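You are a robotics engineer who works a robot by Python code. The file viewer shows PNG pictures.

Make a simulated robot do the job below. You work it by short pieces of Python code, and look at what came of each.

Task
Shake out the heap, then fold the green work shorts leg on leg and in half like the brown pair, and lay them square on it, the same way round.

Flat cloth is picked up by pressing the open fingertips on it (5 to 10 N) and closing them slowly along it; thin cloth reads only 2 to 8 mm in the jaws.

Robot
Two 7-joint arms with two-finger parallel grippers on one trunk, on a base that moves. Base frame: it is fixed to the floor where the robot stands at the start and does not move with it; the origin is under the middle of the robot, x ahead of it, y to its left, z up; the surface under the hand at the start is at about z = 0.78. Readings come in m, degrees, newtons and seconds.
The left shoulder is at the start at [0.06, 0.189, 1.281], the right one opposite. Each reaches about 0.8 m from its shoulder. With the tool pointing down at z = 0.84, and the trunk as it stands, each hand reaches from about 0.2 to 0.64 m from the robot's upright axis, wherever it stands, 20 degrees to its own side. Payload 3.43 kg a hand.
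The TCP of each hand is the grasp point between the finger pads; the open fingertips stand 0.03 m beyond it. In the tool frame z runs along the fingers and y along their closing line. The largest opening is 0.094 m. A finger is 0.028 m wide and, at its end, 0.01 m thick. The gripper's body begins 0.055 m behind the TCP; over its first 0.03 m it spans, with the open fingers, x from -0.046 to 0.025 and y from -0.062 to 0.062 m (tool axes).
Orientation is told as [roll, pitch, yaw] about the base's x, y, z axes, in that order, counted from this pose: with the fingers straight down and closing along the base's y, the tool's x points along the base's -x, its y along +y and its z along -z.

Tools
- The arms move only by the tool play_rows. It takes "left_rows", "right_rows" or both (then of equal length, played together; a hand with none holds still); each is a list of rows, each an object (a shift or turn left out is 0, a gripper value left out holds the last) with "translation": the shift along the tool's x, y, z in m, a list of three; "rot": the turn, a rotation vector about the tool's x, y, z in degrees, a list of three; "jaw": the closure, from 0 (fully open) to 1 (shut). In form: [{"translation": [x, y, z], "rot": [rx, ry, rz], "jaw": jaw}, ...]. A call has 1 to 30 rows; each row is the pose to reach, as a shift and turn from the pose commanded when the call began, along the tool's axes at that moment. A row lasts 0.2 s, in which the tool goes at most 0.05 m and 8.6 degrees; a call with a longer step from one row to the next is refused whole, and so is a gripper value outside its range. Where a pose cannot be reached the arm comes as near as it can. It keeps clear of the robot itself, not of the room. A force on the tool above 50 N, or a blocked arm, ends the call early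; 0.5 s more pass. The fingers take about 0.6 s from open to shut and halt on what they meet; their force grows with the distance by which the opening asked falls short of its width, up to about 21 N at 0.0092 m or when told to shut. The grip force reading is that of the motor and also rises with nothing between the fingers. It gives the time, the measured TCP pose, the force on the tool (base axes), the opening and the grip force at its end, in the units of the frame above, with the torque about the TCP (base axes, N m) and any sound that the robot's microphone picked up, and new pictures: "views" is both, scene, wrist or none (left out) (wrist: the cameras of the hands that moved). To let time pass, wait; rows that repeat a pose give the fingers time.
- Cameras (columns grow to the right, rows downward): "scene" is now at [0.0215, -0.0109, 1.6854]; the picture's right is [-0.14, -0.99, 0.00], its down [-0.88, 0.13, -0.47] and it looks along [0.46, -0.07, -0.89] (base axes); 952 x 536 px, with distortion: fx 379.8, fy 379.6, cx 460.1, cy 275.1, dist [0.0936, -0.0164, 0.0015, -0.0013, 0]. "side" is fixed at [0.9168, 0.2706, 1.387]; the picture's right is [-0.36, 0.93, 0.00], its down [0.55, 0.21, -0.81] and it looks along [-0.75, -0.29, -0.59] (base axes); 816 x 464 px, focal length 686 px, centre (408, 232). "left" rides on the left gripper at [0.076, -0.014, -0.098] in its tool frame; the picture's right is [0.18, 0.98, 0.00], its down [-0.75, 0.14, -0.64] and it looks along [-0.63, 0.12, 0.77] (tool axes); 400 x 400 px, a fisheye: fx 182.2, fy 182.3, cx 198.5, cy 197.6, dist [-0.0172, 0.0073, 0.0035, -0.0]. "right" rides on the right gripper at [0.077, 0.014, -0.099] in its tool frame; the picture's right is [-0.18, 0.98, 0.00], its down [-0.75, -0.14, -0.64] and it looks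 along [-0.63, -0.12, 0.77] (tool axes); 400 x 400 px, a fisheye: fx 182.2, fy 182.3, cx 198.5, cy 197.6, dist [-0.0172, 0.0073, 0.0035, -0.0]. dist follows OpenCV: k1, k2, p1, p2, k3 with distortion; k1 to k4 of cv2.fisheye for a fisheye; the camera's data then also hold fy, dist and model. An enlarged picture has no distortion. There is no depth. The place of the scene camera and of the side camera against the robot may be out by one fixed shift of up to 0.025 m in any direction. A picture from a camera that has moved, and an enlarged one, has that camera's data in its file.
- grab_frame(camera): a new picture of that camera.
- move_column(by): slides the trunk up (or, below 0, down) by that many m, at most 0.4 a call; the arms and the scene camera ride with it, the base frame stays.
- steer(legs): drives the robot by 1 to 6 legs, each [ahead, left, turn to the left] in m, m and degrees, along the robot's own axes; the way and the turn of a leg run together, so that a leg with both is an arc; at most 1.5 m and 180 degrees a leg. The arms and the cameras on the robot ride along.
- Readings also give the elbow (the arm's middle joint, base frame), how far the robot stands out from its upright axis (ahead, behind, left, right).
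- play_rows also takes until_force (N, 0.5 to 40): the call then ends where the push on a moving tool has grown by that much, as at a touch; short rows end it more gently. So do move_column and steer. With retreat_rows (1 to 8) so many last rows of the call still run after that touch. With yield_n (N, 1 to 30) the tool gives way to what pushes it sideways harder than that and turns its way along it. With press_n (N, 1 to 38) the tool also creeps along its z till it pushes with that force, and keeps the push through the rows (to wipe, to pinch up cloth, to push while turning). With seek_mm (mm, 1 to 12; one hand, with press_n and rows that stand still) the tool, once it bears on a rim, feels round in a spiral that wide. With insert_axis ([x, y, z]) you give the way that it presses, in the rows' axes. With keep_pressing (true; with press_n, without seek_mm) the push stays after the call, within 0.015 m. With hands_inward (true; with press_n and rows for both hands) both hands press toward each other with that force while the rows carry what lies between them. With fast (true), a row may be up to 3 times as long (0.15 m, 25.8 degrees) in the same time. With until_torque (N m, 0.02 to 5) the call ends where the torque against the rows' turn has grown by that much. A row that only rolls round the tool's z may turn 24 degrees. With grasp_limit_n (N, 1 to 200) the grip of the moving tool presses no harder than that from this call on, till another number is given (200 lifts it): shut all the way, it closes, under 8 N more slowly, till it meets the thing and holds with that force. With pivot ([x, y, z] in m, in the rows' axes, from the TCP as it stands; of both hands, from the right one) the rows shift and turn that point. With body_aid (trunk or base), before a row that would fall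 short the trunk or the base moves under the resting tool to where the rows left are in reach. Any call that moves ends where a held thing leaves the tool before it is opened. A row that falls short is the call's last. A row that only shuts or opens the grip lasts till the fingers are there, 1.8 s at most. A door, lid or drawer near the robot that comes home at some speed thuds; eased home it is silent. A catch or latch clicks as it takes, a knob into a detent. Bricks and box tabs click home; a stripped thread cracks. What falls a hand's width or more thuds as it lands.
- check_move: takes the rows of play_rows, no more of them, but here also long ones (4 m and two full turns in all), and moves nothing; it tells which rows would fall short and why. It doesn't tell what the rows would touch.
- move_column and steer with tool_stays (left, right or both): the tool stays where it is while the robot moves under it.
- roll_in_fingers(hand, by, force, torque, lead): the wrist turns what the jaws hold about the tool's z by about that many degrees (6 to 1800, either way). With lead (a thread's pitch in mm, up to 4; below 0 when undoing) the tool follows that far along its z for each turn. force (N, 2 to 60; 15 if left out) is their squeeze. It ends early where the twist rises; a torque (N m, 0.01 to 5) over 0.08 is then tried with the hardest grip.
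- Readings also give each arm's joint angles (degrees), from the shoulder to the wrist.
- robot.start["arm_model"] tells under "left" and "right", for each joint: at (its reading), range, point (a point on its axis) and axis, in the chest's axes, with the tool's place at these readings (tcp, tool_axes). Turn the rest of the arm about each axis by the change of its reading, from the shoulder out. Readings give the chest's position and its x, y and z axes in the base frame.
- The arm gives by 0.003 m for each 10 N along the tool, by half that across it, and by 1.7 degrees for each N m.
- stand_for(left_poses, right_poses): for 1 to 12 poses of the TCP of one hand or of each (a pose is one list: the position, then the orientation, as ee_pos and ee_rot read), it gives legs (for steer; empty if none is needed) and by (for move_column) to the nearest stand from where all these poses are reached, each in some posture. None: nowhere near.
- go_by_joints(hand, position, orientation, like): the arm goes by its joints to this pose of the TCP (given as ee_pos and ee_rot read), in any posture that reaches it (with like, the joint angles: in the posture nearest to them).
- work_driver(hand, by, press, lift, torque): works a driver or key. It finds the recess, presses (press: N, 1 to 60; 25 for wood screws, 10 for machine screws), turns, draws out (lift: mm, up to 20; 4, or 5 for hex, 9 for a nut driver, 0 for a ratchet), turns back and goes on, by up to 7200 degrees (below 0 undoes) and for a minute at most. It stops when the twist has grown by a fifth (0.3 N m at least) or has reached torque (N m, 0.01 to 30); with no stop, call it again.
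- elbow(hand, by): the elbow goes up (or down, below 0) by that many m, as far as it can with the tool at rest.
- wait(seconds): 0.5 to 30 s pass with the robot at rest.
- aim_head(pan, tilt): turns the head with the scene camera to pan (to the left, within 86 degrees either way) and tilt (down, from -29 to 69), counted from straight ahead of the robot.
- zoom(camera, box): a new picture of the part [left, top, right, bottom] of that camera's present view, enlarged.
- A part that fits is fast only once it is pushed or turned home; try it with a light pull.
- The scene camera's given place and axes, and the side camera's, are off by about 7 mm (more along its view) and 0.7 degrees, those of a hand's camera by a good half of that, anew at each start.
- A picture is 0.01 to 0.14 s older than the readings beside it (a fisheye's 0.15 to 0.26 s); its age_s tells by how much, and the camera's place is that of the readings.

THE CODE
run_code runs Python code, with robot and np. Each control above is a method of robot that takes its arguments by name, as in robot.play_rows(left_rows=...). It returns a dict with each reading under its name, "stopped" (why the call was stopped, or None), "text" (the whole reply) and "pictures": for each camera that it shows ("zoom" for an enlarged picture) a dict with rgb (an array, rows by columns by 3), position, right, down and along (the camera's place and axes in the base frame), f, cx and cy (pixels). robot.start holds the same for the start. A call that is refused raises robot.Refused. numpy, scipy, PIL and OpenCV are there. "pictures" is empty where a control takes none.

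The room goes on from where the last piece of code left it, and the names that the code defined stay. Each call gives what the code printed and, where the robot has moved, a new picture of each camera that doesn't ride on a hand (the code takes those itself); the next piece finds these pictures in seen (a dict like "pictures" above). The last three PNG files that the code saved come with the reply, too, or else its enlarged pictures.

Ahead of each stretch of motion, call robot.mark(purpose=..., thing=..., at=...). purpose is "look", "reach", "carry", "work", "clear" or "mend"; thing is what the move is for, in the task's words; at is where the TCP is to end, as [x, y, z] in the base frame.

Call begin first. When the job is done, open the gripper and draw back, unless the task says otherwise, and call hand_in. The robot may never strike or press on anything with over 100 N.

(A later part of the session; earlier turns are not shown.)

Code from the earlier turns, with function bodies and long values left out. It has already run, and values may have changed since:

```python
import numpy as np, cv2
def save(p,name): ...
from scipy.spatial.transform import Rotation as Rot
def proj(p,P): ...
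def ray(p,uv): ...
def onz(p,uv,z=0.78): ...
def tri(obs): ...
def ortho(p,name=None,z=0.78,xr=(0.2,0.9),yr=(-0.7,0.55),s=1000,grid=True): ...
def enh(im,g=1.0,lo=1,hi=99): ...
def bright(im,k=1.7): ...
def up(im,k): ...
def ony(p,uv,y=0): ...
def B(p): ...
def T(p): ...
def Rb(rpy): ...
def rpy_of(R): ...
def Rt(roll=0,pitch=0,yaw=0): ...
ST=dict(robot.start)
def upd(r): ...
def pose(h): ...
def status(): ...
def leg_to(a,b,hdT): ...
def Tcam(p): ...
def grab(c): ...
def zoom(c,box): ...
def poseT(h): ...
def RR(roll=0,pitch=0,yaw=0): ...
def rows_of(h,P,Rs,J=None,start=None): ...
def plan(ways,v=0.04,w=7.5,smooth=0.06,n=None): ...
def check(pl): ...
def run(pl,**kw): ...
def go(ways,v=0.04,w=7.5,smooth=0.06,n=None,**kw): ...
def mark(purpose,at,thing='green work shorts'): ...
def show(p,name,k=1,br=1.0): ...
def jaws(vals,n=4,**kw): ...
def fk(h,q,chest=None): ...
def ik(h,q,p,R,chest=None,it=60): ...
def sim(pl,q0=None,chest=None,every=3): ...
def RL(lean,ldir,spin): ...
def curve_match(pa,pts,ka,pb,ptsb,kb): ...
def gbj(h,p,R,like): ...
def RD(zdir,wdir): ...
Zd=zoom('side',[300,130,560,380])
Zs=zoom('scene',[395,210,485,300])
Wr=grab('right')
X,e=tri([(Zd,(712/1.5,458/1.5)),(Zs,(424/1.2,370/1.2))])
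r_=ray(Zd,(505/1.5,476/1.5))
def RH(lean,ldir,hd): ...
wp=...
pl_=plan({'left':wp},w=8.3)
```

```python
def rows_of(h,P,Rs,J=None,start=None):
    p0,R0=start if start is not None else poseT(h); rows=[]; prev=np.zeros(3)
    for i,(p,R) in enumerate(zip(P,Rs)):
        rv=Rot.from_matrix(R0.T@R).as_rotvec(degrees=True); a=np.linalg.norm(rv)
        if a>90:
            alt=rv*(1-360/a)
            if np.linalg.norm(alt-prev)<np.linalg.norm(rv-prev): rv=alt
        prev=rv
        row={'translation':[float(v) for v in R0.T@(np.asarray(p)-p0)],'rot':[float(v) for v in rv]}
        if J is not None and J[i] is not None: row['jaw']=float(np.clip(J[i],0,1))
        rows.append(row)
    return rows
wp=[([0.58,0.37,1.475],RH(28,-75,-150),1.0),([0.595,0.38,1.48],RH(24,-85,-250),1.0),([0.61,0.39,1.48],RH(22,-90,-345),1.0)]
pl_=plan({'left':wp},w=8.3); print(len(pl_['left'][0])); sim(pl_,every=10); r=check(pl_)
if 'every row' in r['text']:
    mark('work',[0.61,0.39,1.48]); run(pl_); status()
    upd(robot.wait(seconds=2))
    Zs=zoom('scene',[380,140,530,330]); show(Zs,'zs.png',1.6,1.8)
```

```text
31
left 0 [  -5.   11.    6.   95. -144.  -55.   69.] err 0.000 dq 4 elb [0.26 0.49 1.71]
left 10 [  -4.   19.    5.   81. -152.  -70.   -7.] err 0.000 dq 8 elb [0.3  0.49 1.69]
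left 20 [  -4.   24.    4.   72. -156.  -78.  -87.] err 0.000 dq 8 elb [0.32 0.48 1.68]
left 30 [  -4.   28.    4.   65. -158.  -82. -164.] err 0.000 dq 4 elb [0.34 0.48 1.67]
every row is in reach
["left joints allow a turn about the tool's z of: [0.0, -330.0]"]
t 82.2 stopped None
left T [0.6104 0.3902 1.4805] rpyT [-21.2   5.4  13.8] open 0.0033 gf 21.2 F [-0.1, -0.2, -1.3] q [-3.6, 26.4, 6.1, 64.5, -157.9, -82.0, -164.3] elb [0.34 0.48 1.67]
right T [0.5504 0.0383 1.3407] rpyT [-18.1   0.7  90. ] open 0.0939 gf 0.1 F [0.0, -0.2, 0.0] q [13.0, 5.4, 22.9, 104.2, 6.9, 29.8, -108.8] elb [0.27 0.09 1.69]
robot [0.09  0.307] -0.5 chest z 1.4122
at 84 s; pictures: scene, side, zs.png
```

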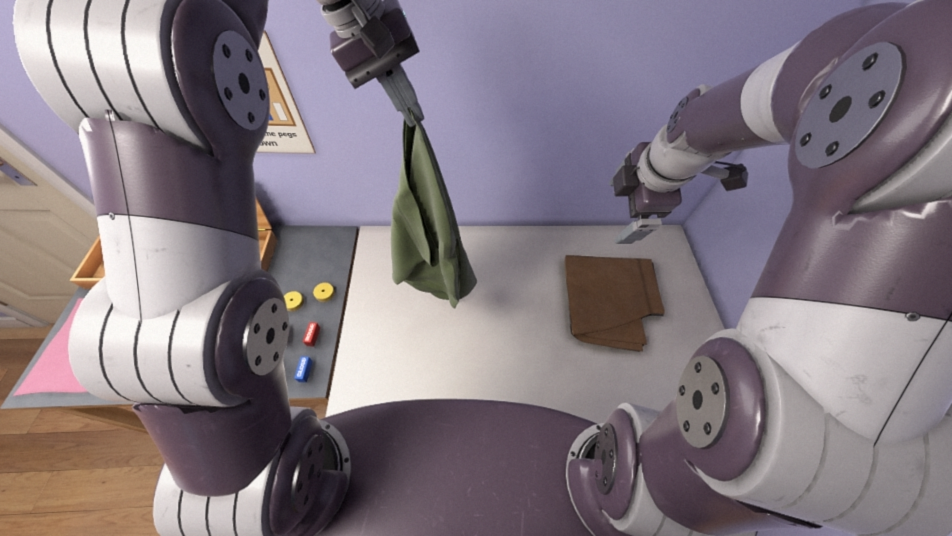

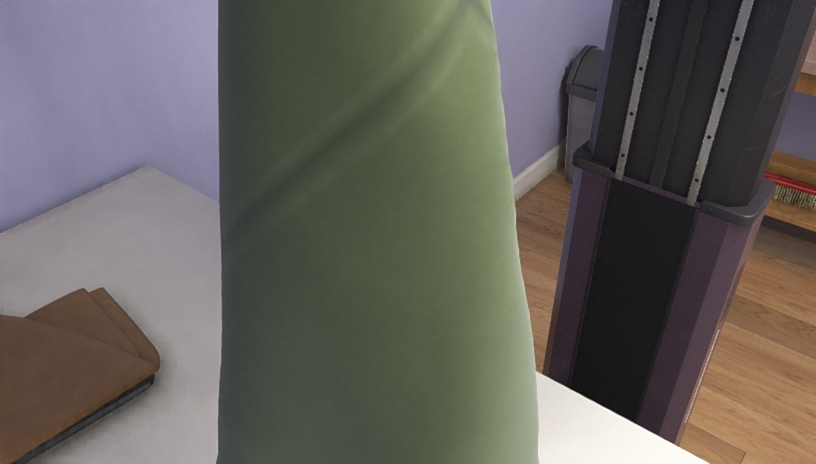

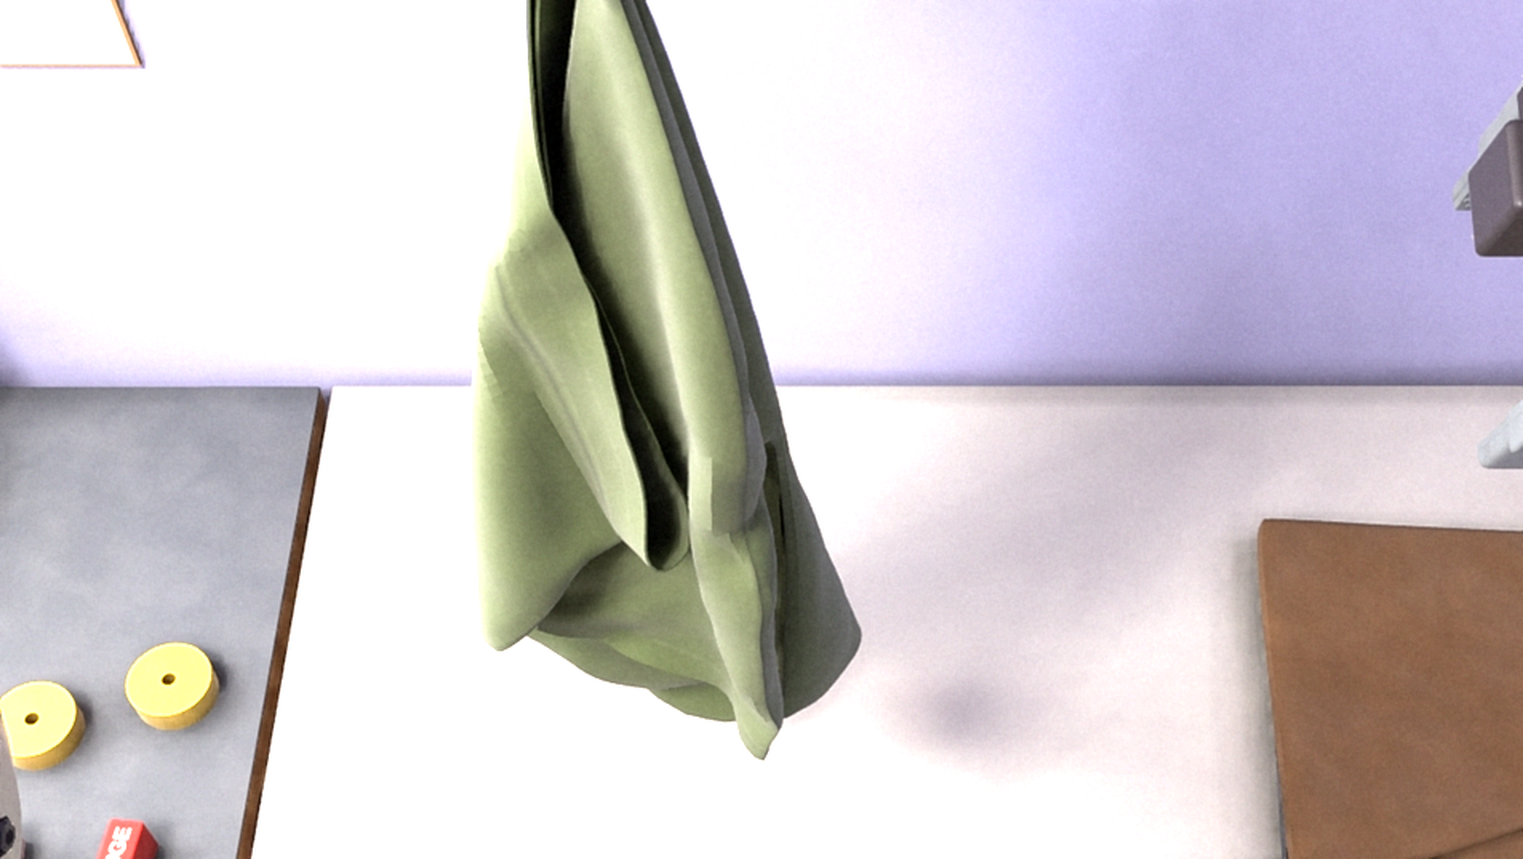

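```python
Zs=zoom('scene',[395,200,465,290]); show(Zs,'zs.png',1.3,1.8)
Wl=grab('left'); X=onz(Zs,(470,330),1.16); print(X); uv=proj(Wl,[0.57,0.36,1.17]); print(uv)
Zl=zoom('left',[max(0,uv[0]-45),max(0,uv[1]-45),uv[0]+45,uv[1]+45]); show(Zl,'zl.png',2.5,1.7); show(Wl,'w.png',2,1.4)
```

```text
[0.58305657 0.37347367 1.16      ]
[242.84267443 108.20105895]
at 88 s; pictures: zs.png, zl.png, w.png
```

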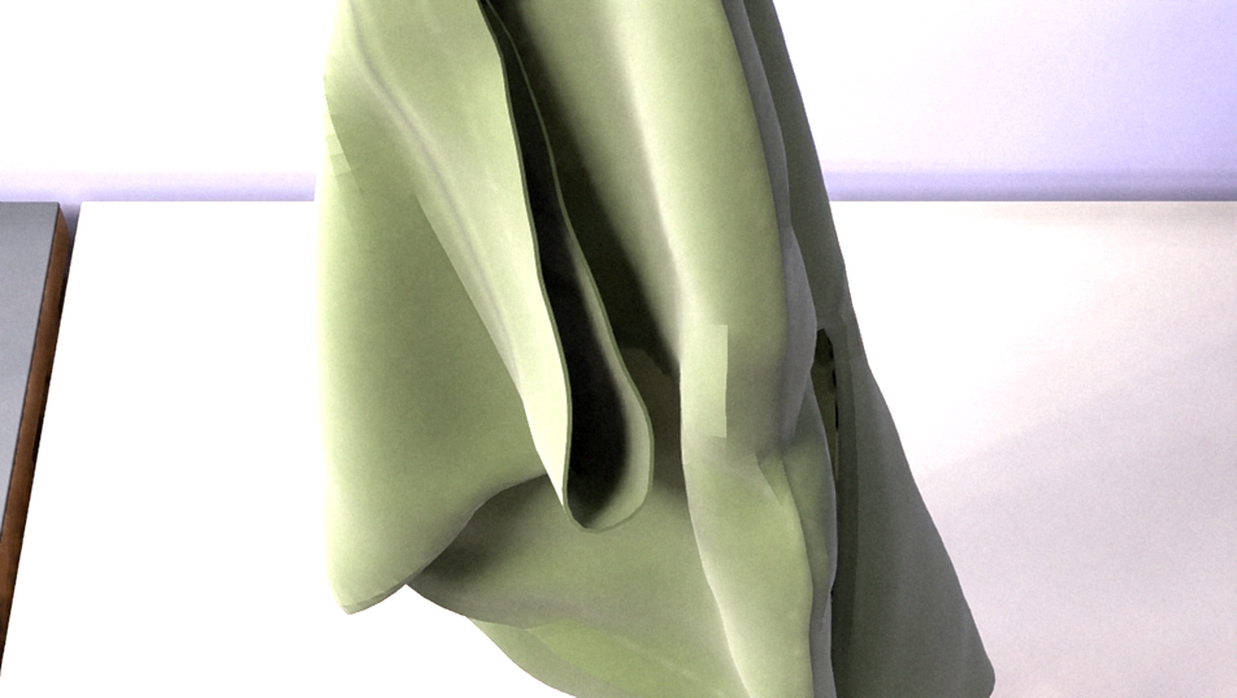

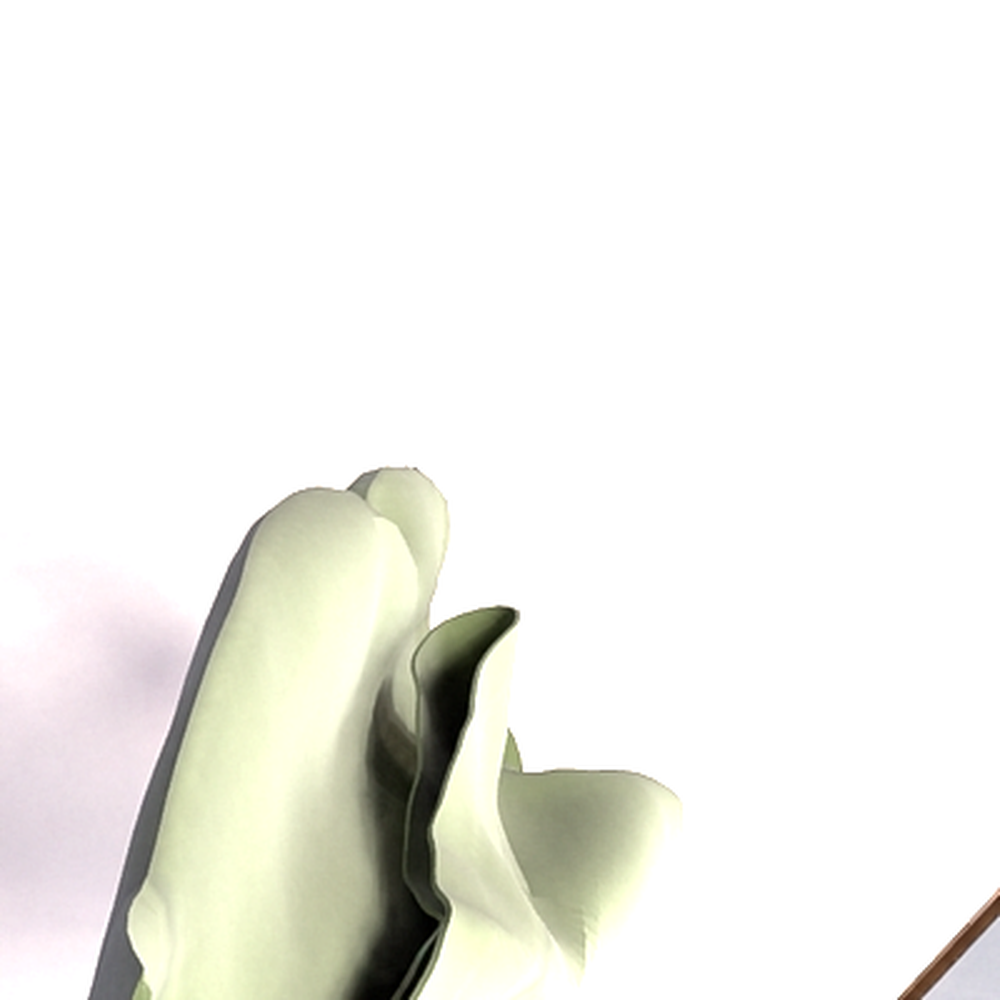

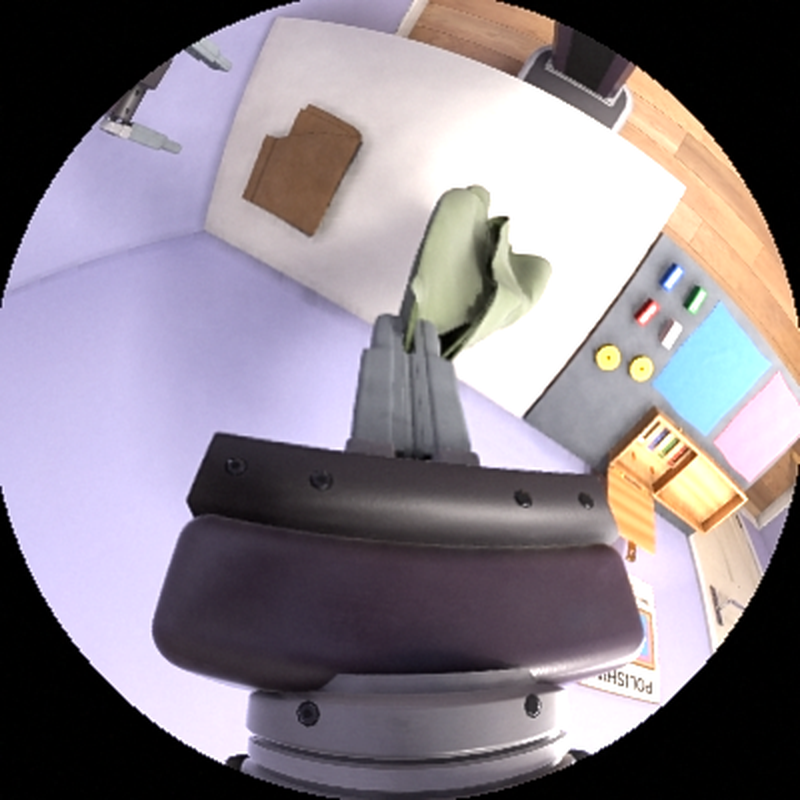

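```python
W2,e=tri([(Zs,(580/1.3,525/1.3)),(Zl,(515/2.5,612/2.5))]); print(W2,e)
print('bulge',tri([(Zs,(652/1.3,460/1.3)),(Zl,(414/2.5,660/2.5))]))
print('fold',tri([(Zs,(727/1.3,435/1.3)),(Zl,(378/2.5,517/2.5))]))
curve_match(Zs,[(568,460),(566,370),(540,270),(505,70)],1.3,Zl,[(515,612),(480,660),(468,725),(430,835),(445,915),(440,960)],2.5)
for hd in (15,25):
    Rg=RR(0,-90,hd); G2=W2+[0,-0.006,0.02]; pre=G2-0.085*Rg[:,2]
    q,e=ik('right',[-30,30,40,90,0,-70,0],pre,Rg); print(hd,q.round(0),e,fk('right',q)[2][[3,5]].round(3))
```

```text
[0.558076   0.38119589 1.15038615] [0.0003553494921734201, 0.00035534949217352256]
bulge (array([0.58168857, 0.36288998, 1.14697796]), [6.960092698943477e-05, 6.960092698956201e-05])
fold (array([0.55460073, 0.34008797, 1.19773348]), [0.0003152939387969792, 0.0003152939387969715])
(568, 460) [0.633 0.395 1.072] 0.0
(566, 370) [0.568 0.381 1.207] 0.0003
(540, 270) [0.566 0.384 1.253] 0.0
(505, 70) [0.559 0.385 1.331] 0.0012
15 [ -55.   47.   60.   88.   41. -101.   10.] 4.474280400253896e-06 [[0.299 0.329 1.441]
 [0.278 0.3   1.17 ]]
25 [ -43.   46.   63.   90.   18. -108.    6.] 7.019331345597412e-05 [[0.337 0.29  1.437]
 [0.295 0.253 1.17 ]]
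at 88 s; pictures: none, as the robot has not moved
```

```python
pl_=plan({'left':[([0.665,0.35,1.44],RH(22,-90,-322),1.0)]},v=0.02,w=6); sim(pl_,every=10); r=check(pl_)
Rg=RR(0,-90,27); G2=np.array([0.617,0.316,1.13]); pre=G2-0.09*Rg[:,2]
qpre,e=ik('right',[-20,40,50,90,0,-85,0],pre,Rg); print(qpre.round(0),e,fk('right',qpre)[2][[3,5]].round(3))
qa=np.array(ST['right_joint angles'])
for t in np.linspace(0,1,6): print(fk('right',qa+t*(qpre-qa))[0].round(3))
```

```text
left 0 [  -4.   29.    6.   63. -158.  -82. -161.] err 0.000 dq 3 elb [0.34 0.48 1.66]
left 4 [  -8.   44.    2.   49. -158.  -83. -136.] err 0.000 dq 4 elb [0.4  0.46 1.61]
every row is in reach
[ -17.   57.   60.   81.  -10. -107.   -3.] 1.9531456158989467e-05 [[0.398 0.195 1.399]
 [0.354 0.182 1.13 ]]
[0.548 0.038 1.342]
[0.618 0.061 1.274]
[0.657 0.109 1.216]
[0.657 0.173 1.17 ]
[0.615 0.235 1.14 ]
[0.537 0.275 1.13 ]
at 88 s; pictures: scene, side
```

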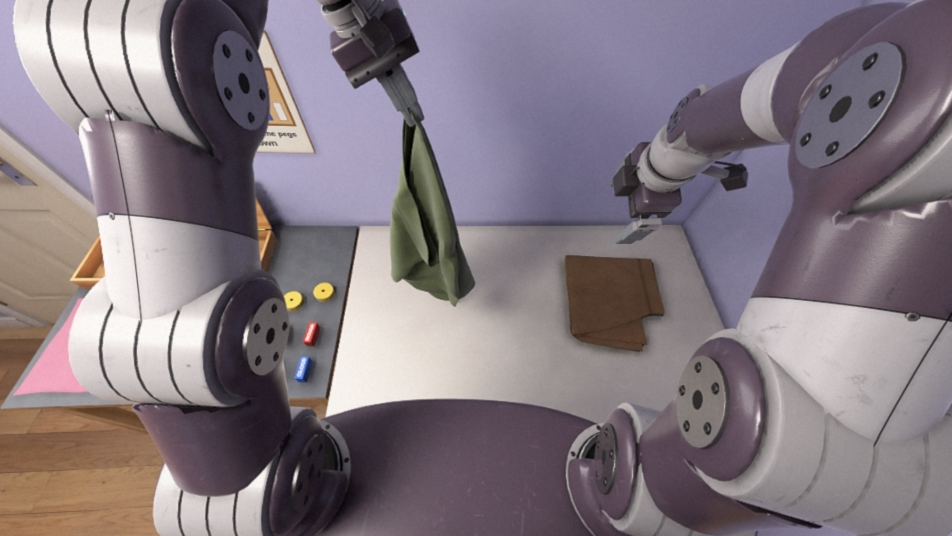

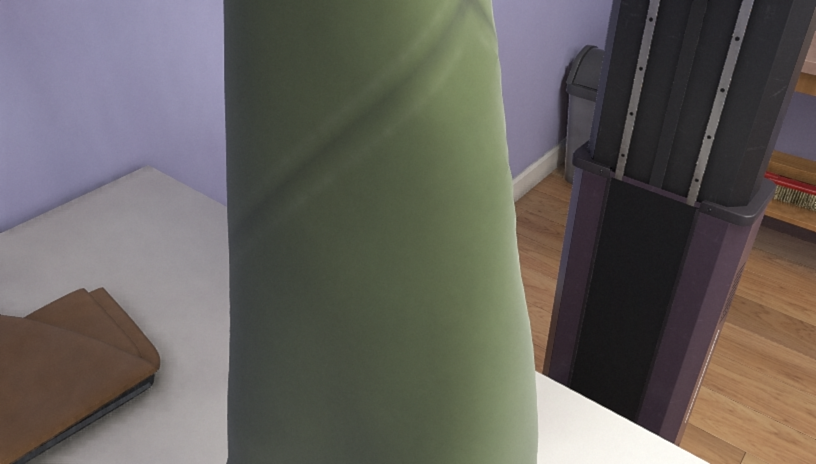

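```python
mark('work',[0.665,0.35,1.44]); run(pl_)
Rg=RR(0,-83,24); pre=np.array([0.525,0.235,1.14])
qpre,e=ik('right',qpre,pre,Rg); print(qpre.round(0),e)
for t in np.linspace(0,1,6): print(fk('right',qa+t*(qpre-qa))[0].round(3))
mark('reach',G2); gbj('right',pre,Rg,qpre); status()
Zs=zoom('scene',[420,180,520,300]); show(Zs,'zs.png',1.3,1.8)
Zr=zoom('right',[130,50,310,230]); show(Zr,'zr.png',2.5,1.8)
Wl=grab('left'); uv=proj(Wl,G2); Zl=zoom('left',[max(0,uv[0]-45),max(0,uv[1]-45),uv[0]+45,uv[1]+45]); show(Zl,'zl.png',2.5,1.4)
```

```text
["left joints allow a turn about the tool's z of: [30.0, -300.0]"]
[ -10.   48.   62.   91.  -14. -103.   -5.] 1.2379997493613278e-06
[0.548 0.038 1.342]
[0.603 0.051 1.273]
[0.633 0.088 1.215]
[0.63  0.141 1.17 ]
[0.592 0.195 1.145]
[0.525 0.235 1.14 ]
t 92.5 stopped None
left T [0.6653 0.3504 1.4404] rpyT [-17.7  13.4  35.6] open 0.0033 gf 21.3 F [0.2, 0.0, -2.2] q [-7.6, 42.9, 1.9, 49.3, -158.0, -83.3, -136.6] elb [0.39 0.46 1.62]
right T [0.5245 0.2359 1.1403] rpyT [  0.6 -83.   23.4] open 0.0939 gf 0.0 F [0.1, -0.3, -0.1] q [-10.3, 47.6, 62.8, 90.5, -14.2, -103.4, -5.0] elb [0.4  0.16 1.43]
robot [0.09  0.307] -0.5 chest z 1.4116
at 94 s; pictures: scene, side, zs.png, zr.png, zl.png
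```

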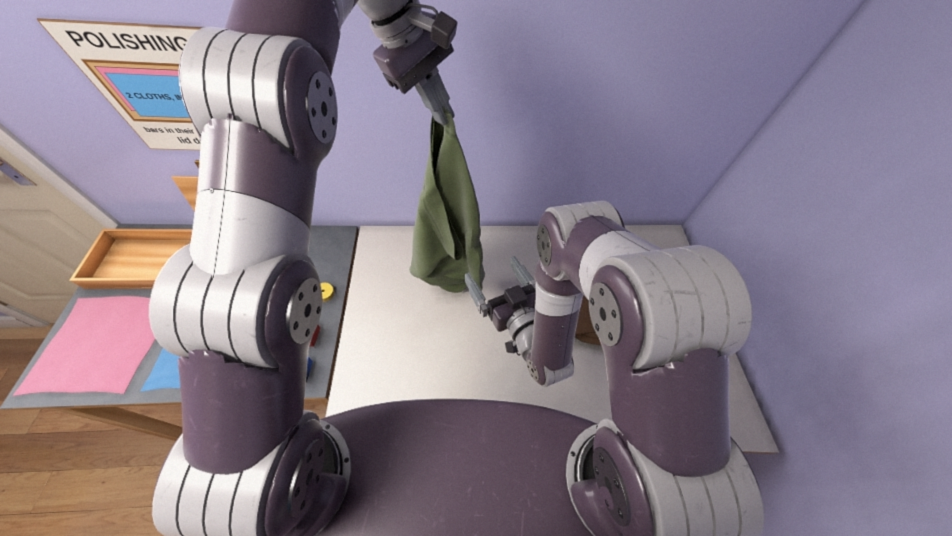

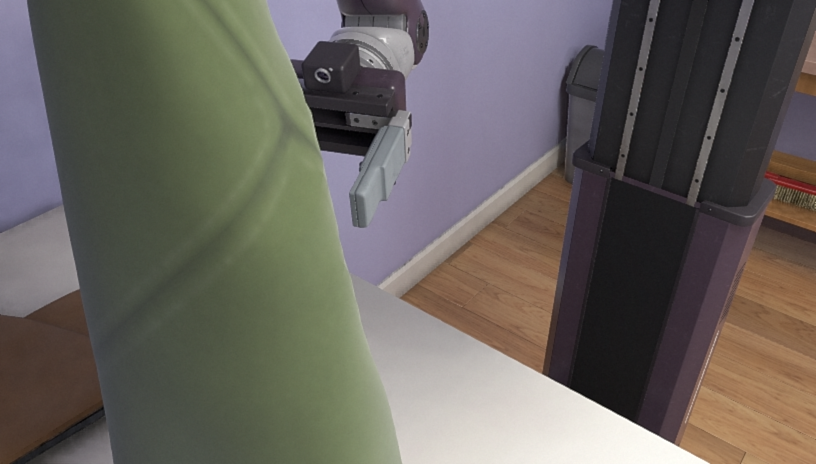

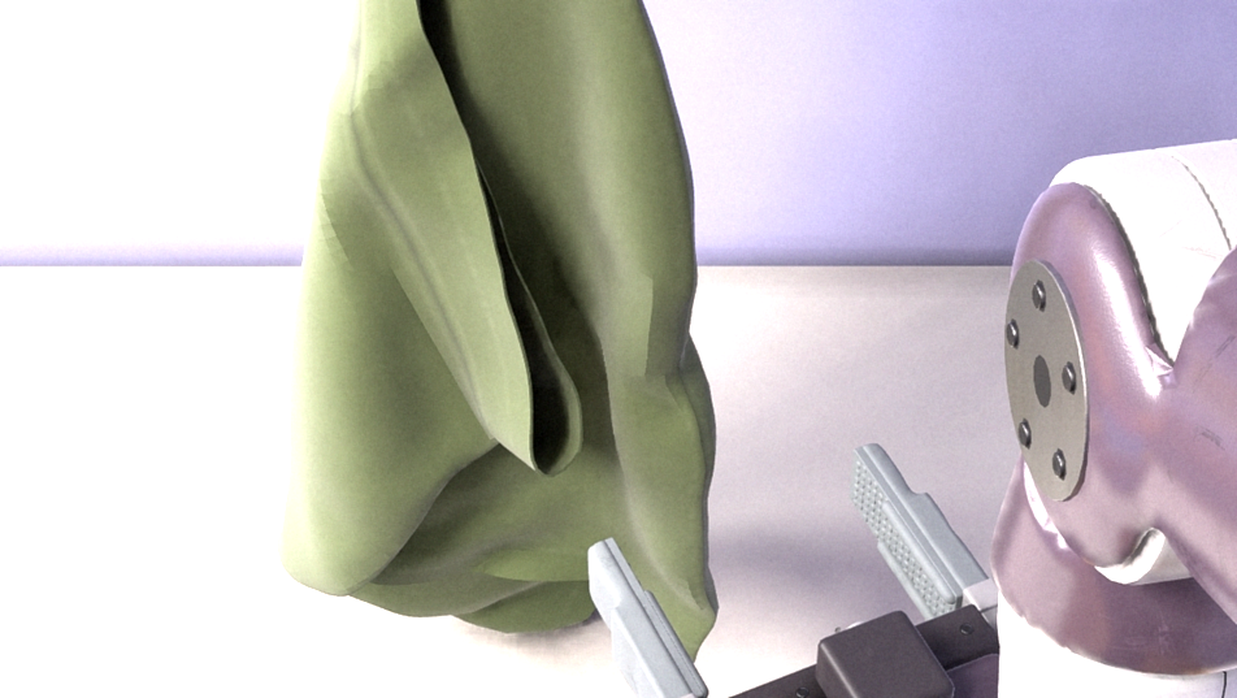

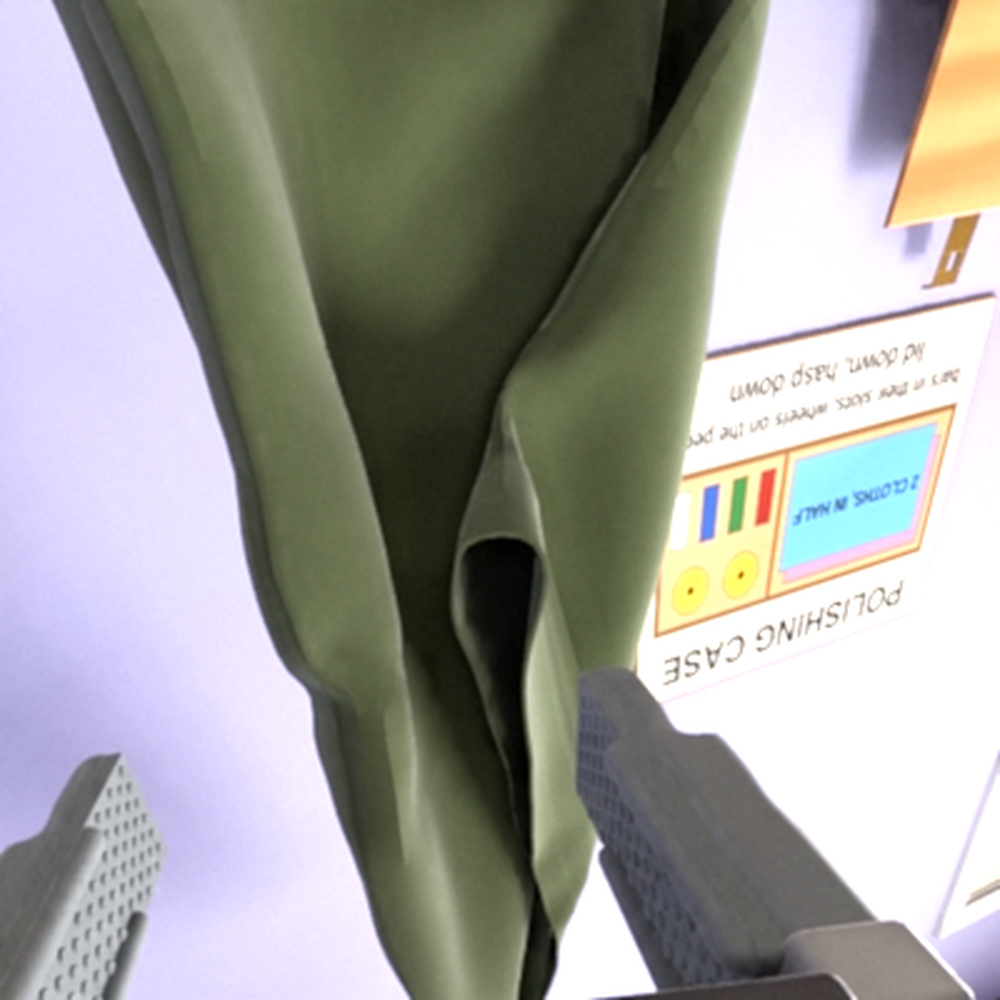

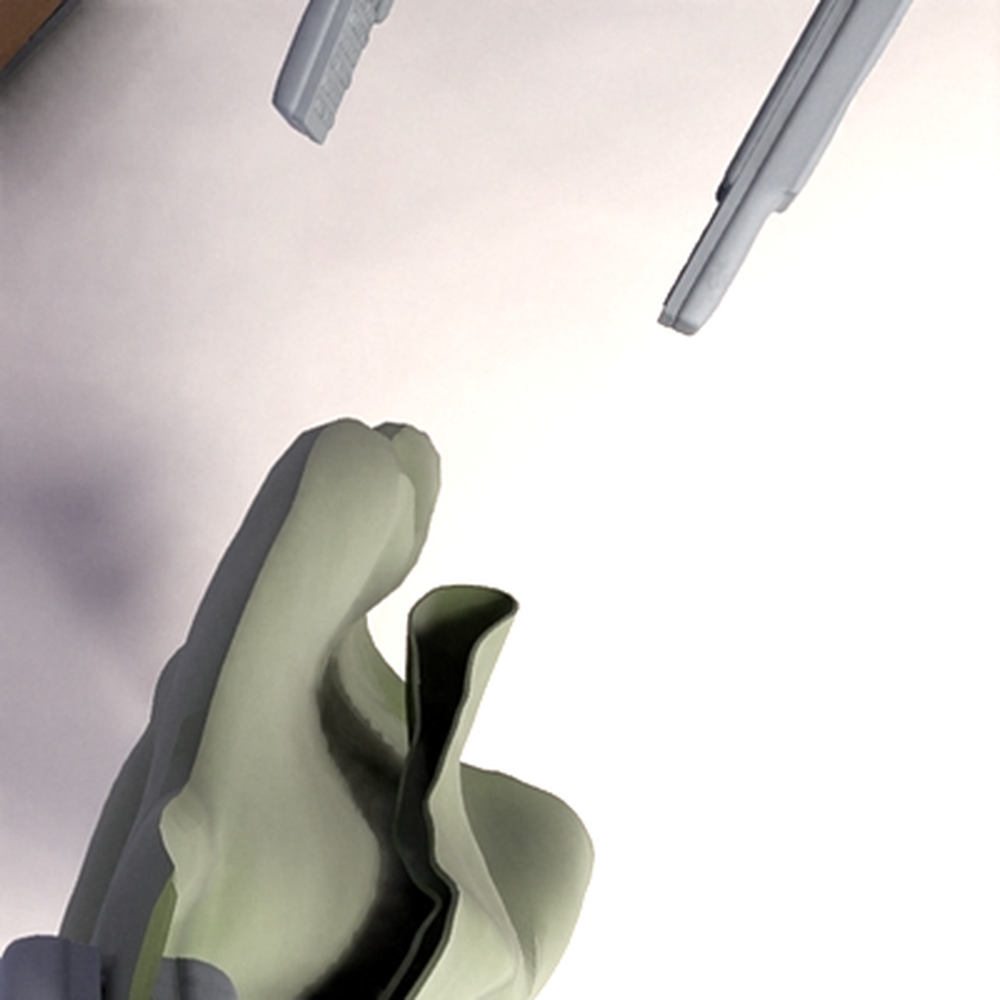

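```python
p,R=poseT('right')
def rep(n,obs):
    X,e=tri(obs); print(n,X.round(4),np.round(e,4),'tool',(R.T@(X-p)).round(4)); return X
Xc=rep('bottom',[(Zr,(510/2.5,539/2.5)),(Zs,(550/1.3,474/1.3))])
rep('bottom',[(Zr,(510/2.5,539/2.5)),(Zl,(490/2.5,588/2.5))])
Xl=rep('left edge',[(Zr,(540/2.5,590/2.5)),(Zs,(532/1.3,430/1.3))])
Xr=rep('right edge',[(Zr,(457/2.5,600/2.5)),(Zs,(581/1.3,420/1.3))])
Xs=rep('seam end',[(Zr,(508/2.5,425/2.5)),(Zs,(497/1.3,441/1.3))])
Xf=rep('fold',[(Zr,(400/2.5,650/2.5)),(Zs,(612/1.3,380/1.3))])
rep('fold2',[(Zr,(360/2.5,697/2.5)),(Zs,(647/1.3,375/1.3))])
```

```text
bottom [0.5965 0.3162 1.111 ] [0.005 0.005] tool [0.0172 0.044  0.1013]
bottom [0.6014 0.3229 1.1105] [0.0019 0.0019] tool [0.0167 0.0482 0.1085]
left edge [0.6019 0.3257 1.1292] [0.0084 0.0084] tool [-0.002   0.0505  0.1078]
right edge [0.6109 0.3051 1.1267] [0.0057 0.0057] tool [0.0005 0.0281 0.1079]
seam end [0.629  0.3382 1.0854] [0.0058 0.0058] tool [0.0379 0.0509 0.1428]
fold [0.6223 0.2914 1.1394] [0.0034 0.0034] tool [-0.0127  0.0109  0.1113]
fold2 [0.6191 0.2762 1.1488] [0.0008 0.0008] tool [-0.021  -0.0017  0.101 ]
at 94 s; pictures: none, as the robot has not moved
```

```python
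def on_tool_plane(cam,uv,p,R,zt):
    r=ray(cam,uv); o=R.T@(cam['position']-p); d=R.T@r; return p+R@(o+d*(zt-o[2])/d[2])
Zr=zoom('right',[130,50,310,230]); show(Zr,'zr0.png',1.5,1.8)
A_=on_tool_plane(Zr,(540/2.5,590/2.5),p,R,0.107); B_=on_tool_plane(Zr,(457/2.5,600/2.5),p,R,0.108); C_=on_tool_plane(Zr,(510/2.5,539/2.5),p,R,0.106); F_=on_tool_plane(Zr,(392/2.5,600/2.5),p,R,0.112)
print([ (R.T@(x-p)).round(4) for x in (A_,B_,C_,F_)])
Rg=RR(0,-85,31); mid=(A_+B_)/2; mid[2]=C_[2]+0.019
tgt=mid+Rg@np.array([0,0.008,0.002]); print(tgt)
pl_=plan({'right':[(tgt-0.06*Rg[:,2],Rg,0.47),(tgt,Rg,0.47)]},v=0.022,smooth=0.04); sim(pl_); check(pl_)
mark('reach',tgt); run(pl_)
Zr=zoom('right',[130,70,310,250]); show(Zr,'zr.png',2,1.8)
Zs=zoom('scene',[420,180,520,300]); show(Zs,'zs.png',1.3,1.8)
```

```text
[array([0.0012, 0.0582, 0.107 ]), array([0.0024, 0.0333, 0.108 ]), array([0.0176, 0.0495, 0.106 ]), array([0.0046, 0.0137, 0.112 ])]
[0.60071571 0.32891003 1.12883296]
right 0 [ -12.   48.   62.   89.  -14. -102.   -5.] err 0.000 dq 1 elb [0.4  0.17 1.43]
right 3 [-19.  52.  57.  82. -13. -96.  -3.] err 0.000 dq 2 elb [0.4  0.2  1.42]
right 6 [-21.  57.  51.  76. -10. -88.  -1.] err 0.000 dq 2 elb [0.41 0.22 1.42]
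every row is in reach
["right joints allow a turn about the tool's z of: [170.0, -170.0]"]
at 99 s; pictures: scene, side, zr0.png, zr.png, zs.png
```

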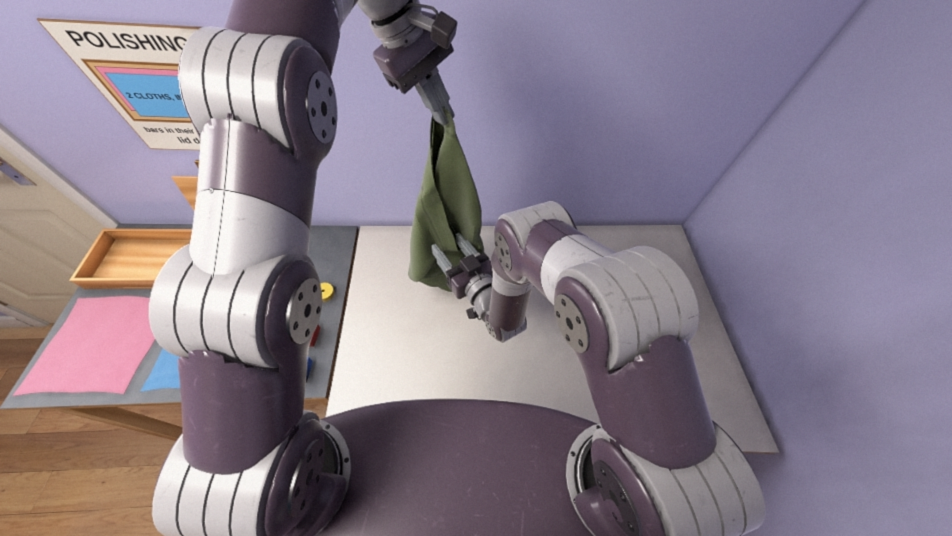

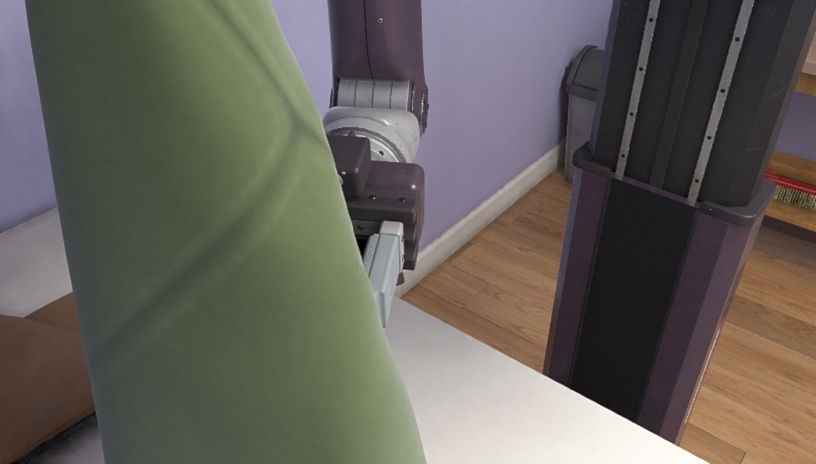

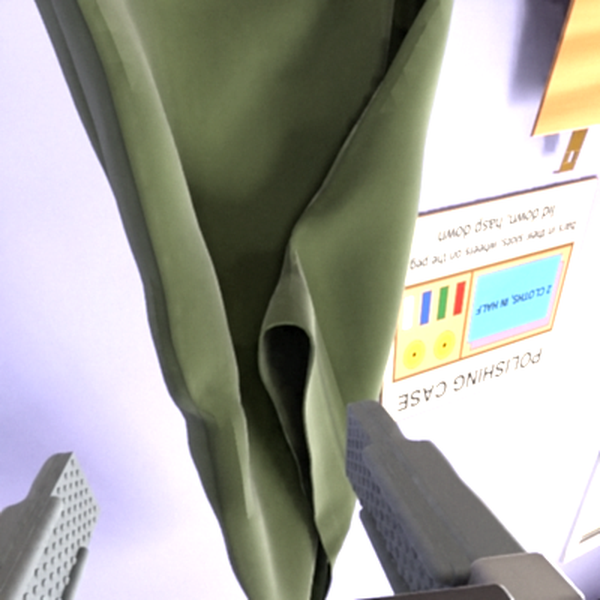

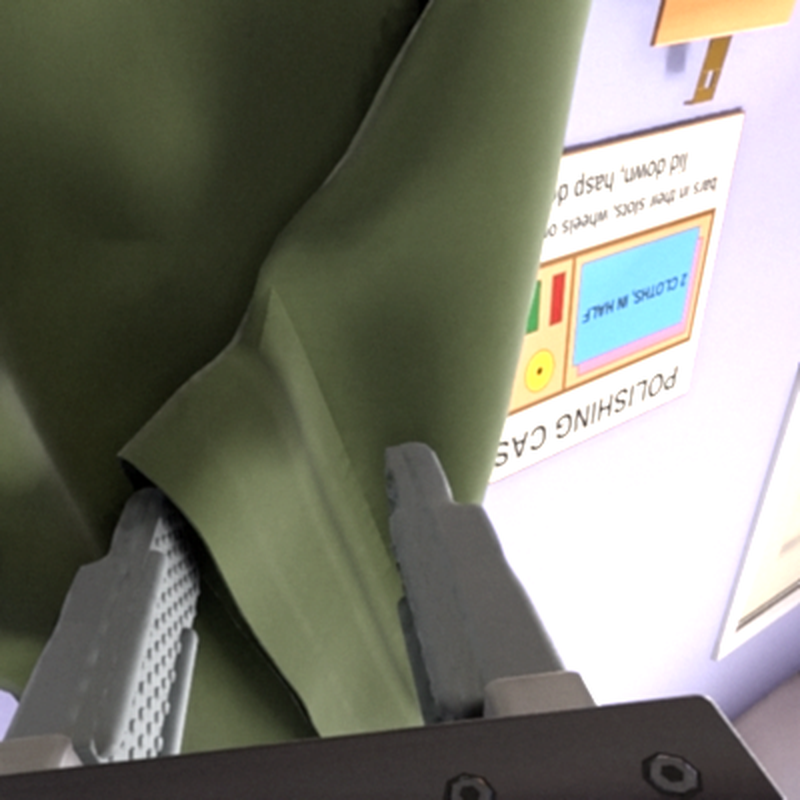

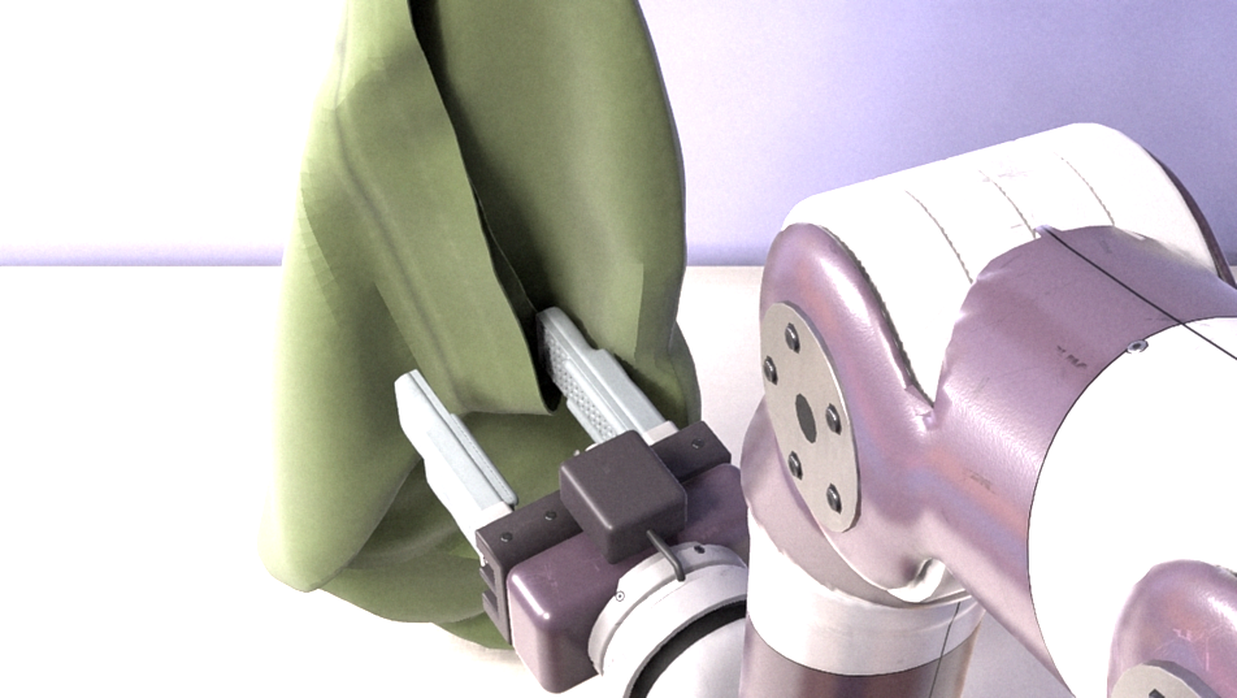

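```python
p,R=poseT('right')
mark('mend',tgt+R@np.array([0,-0.011,0]))
go({'right':[(p+R@np.array([0,-0.003,-0.025]),Rg,0.42),(p+R@np.array([0,-0.010,-0.042]),Rg,0.42)]},v=0.015)
upd(robot.wait(seconds=1))
Zr=zoom('right',[130,70,310,250]); show(Zr,'zr.png',2,1.8)
Zs=zoom('scene',[420,200,500,290]); show(Zs,'zs.png',1.3,1.8)
Wl=grab('left'); uv=proj(Wl,G2); Zl=zoom('left',[max(0,uv[0]-35),max(0,uv[1]-35),uv[0]+35,uv[1]+35]); show(Zl,'zl.png',2,1.4)
```

```text
["right joints allow a turn about the tool's z of: [170.0, -170.0]"]
at 103 s; pictures: scene, side, zr.png, zs.png, zl.png
```

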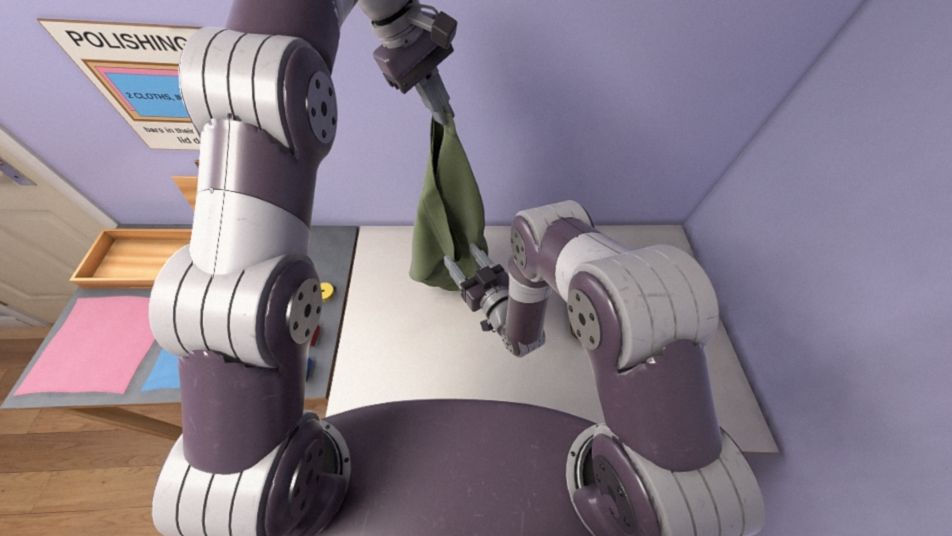

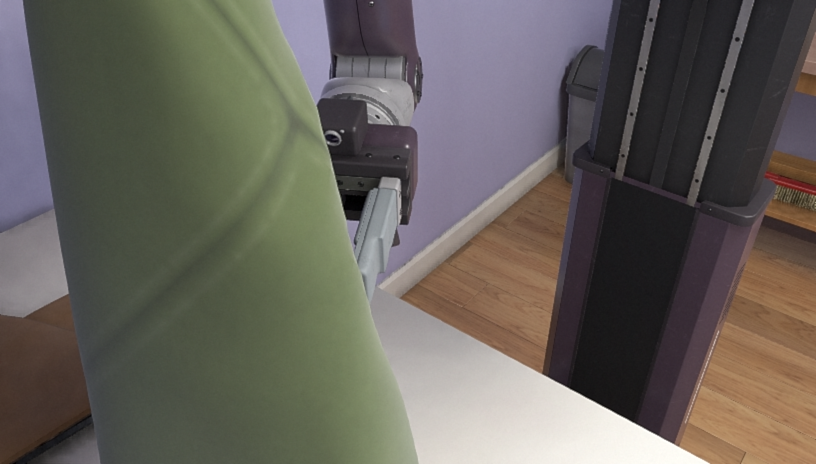

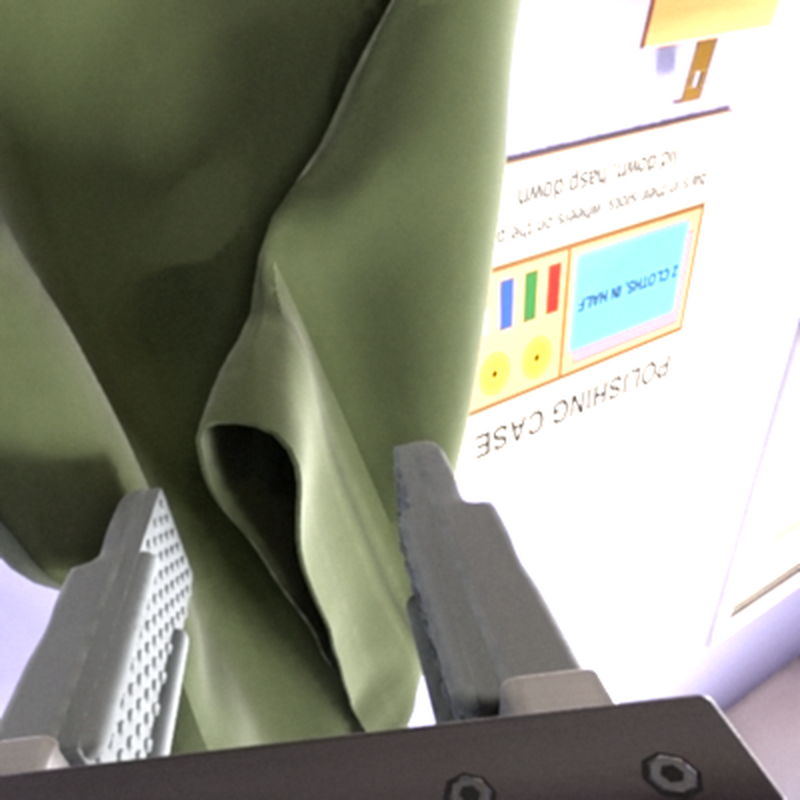

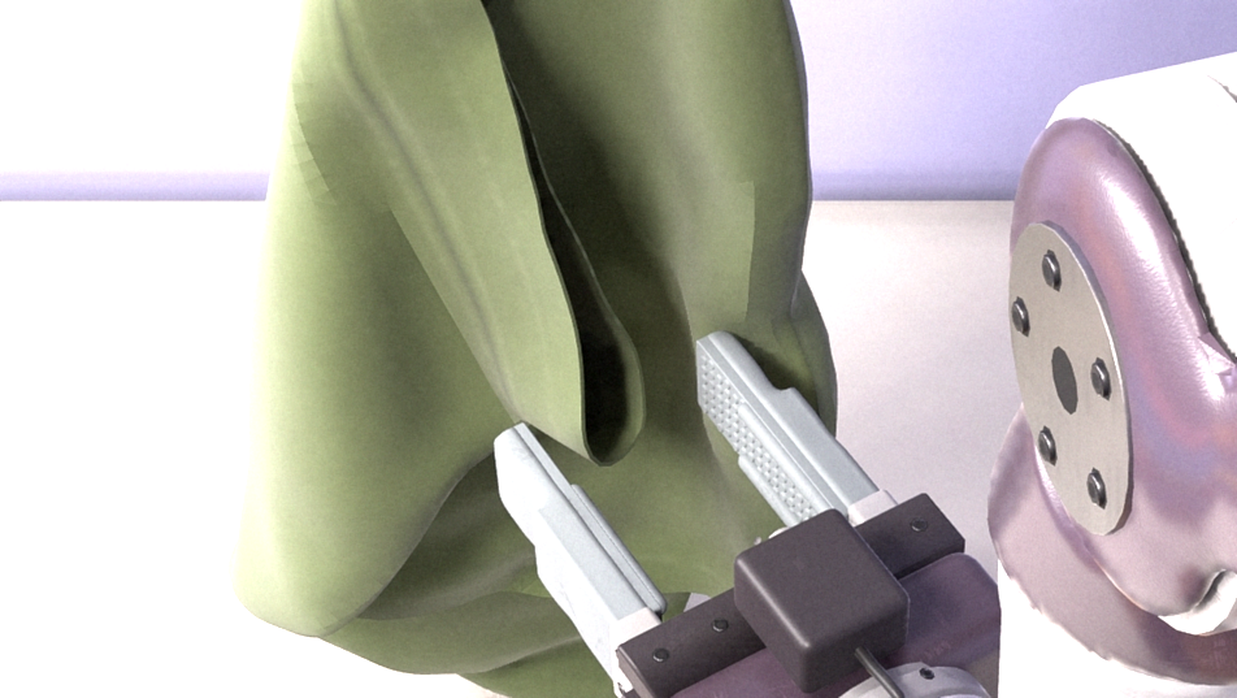

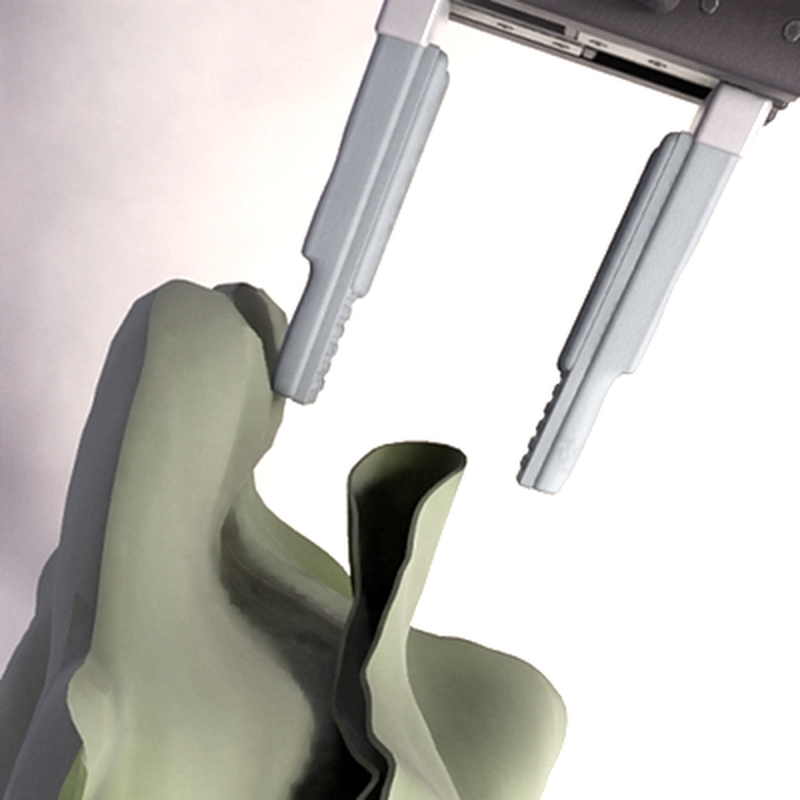

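```python
p,R=poseT('right'); tgt=p+R@np.array([-0.001,-0.001,0.041])
mark('reach',tgt); go({'right':[(tgt,Rg,0.42)]},v=0.015)
Zl=zoom('left',[max(0,uv[0]-35),max(0,uv[1]-35),uv[0]+35,uv[1]+35]); show(Zl,'zl.png',1.5,1.4)
r=jaws({'right':1.0},n=1); status()
Zr=zoom('right',[130,70,310,250]); show(Zr,'zr.png',2,1.8)
Zs=zoom('scene',[420,200,500,290]); show(Zs,'zs.png',1.0,1.8)
```

```text
["right joints allow a turn about the tool's z of: [170.0, -170.0]"]
t 109.4 stopped None
left T [0.6654 0.3507 1.4405] rpyT [-17.7  13.4  35.6] open 0.0033 gf 20.5 F [-0.2, 0.0, -2.2] q [-7.6, 42.8, 1.9, 49.4, -158.0, -83.3, -136.6] elb [0.39 0.46 1.62]
right T [0.6069 0.3184 1.1292] rpyT [ -1.3 -85.1  32.2] open 0.0072 gf 8.9 F [-0.4, -0.4, -0.2] q [-18.7, 56.1, 51.4, 75.2, -12.5, -87.8, -0.7] elb [0.41 0.21 1.42]
robot [0.09  0.307] -0.5 chest z 1.4115
at 110 s; pictures: scene, side, zl.png, zr.png, zs.png
```

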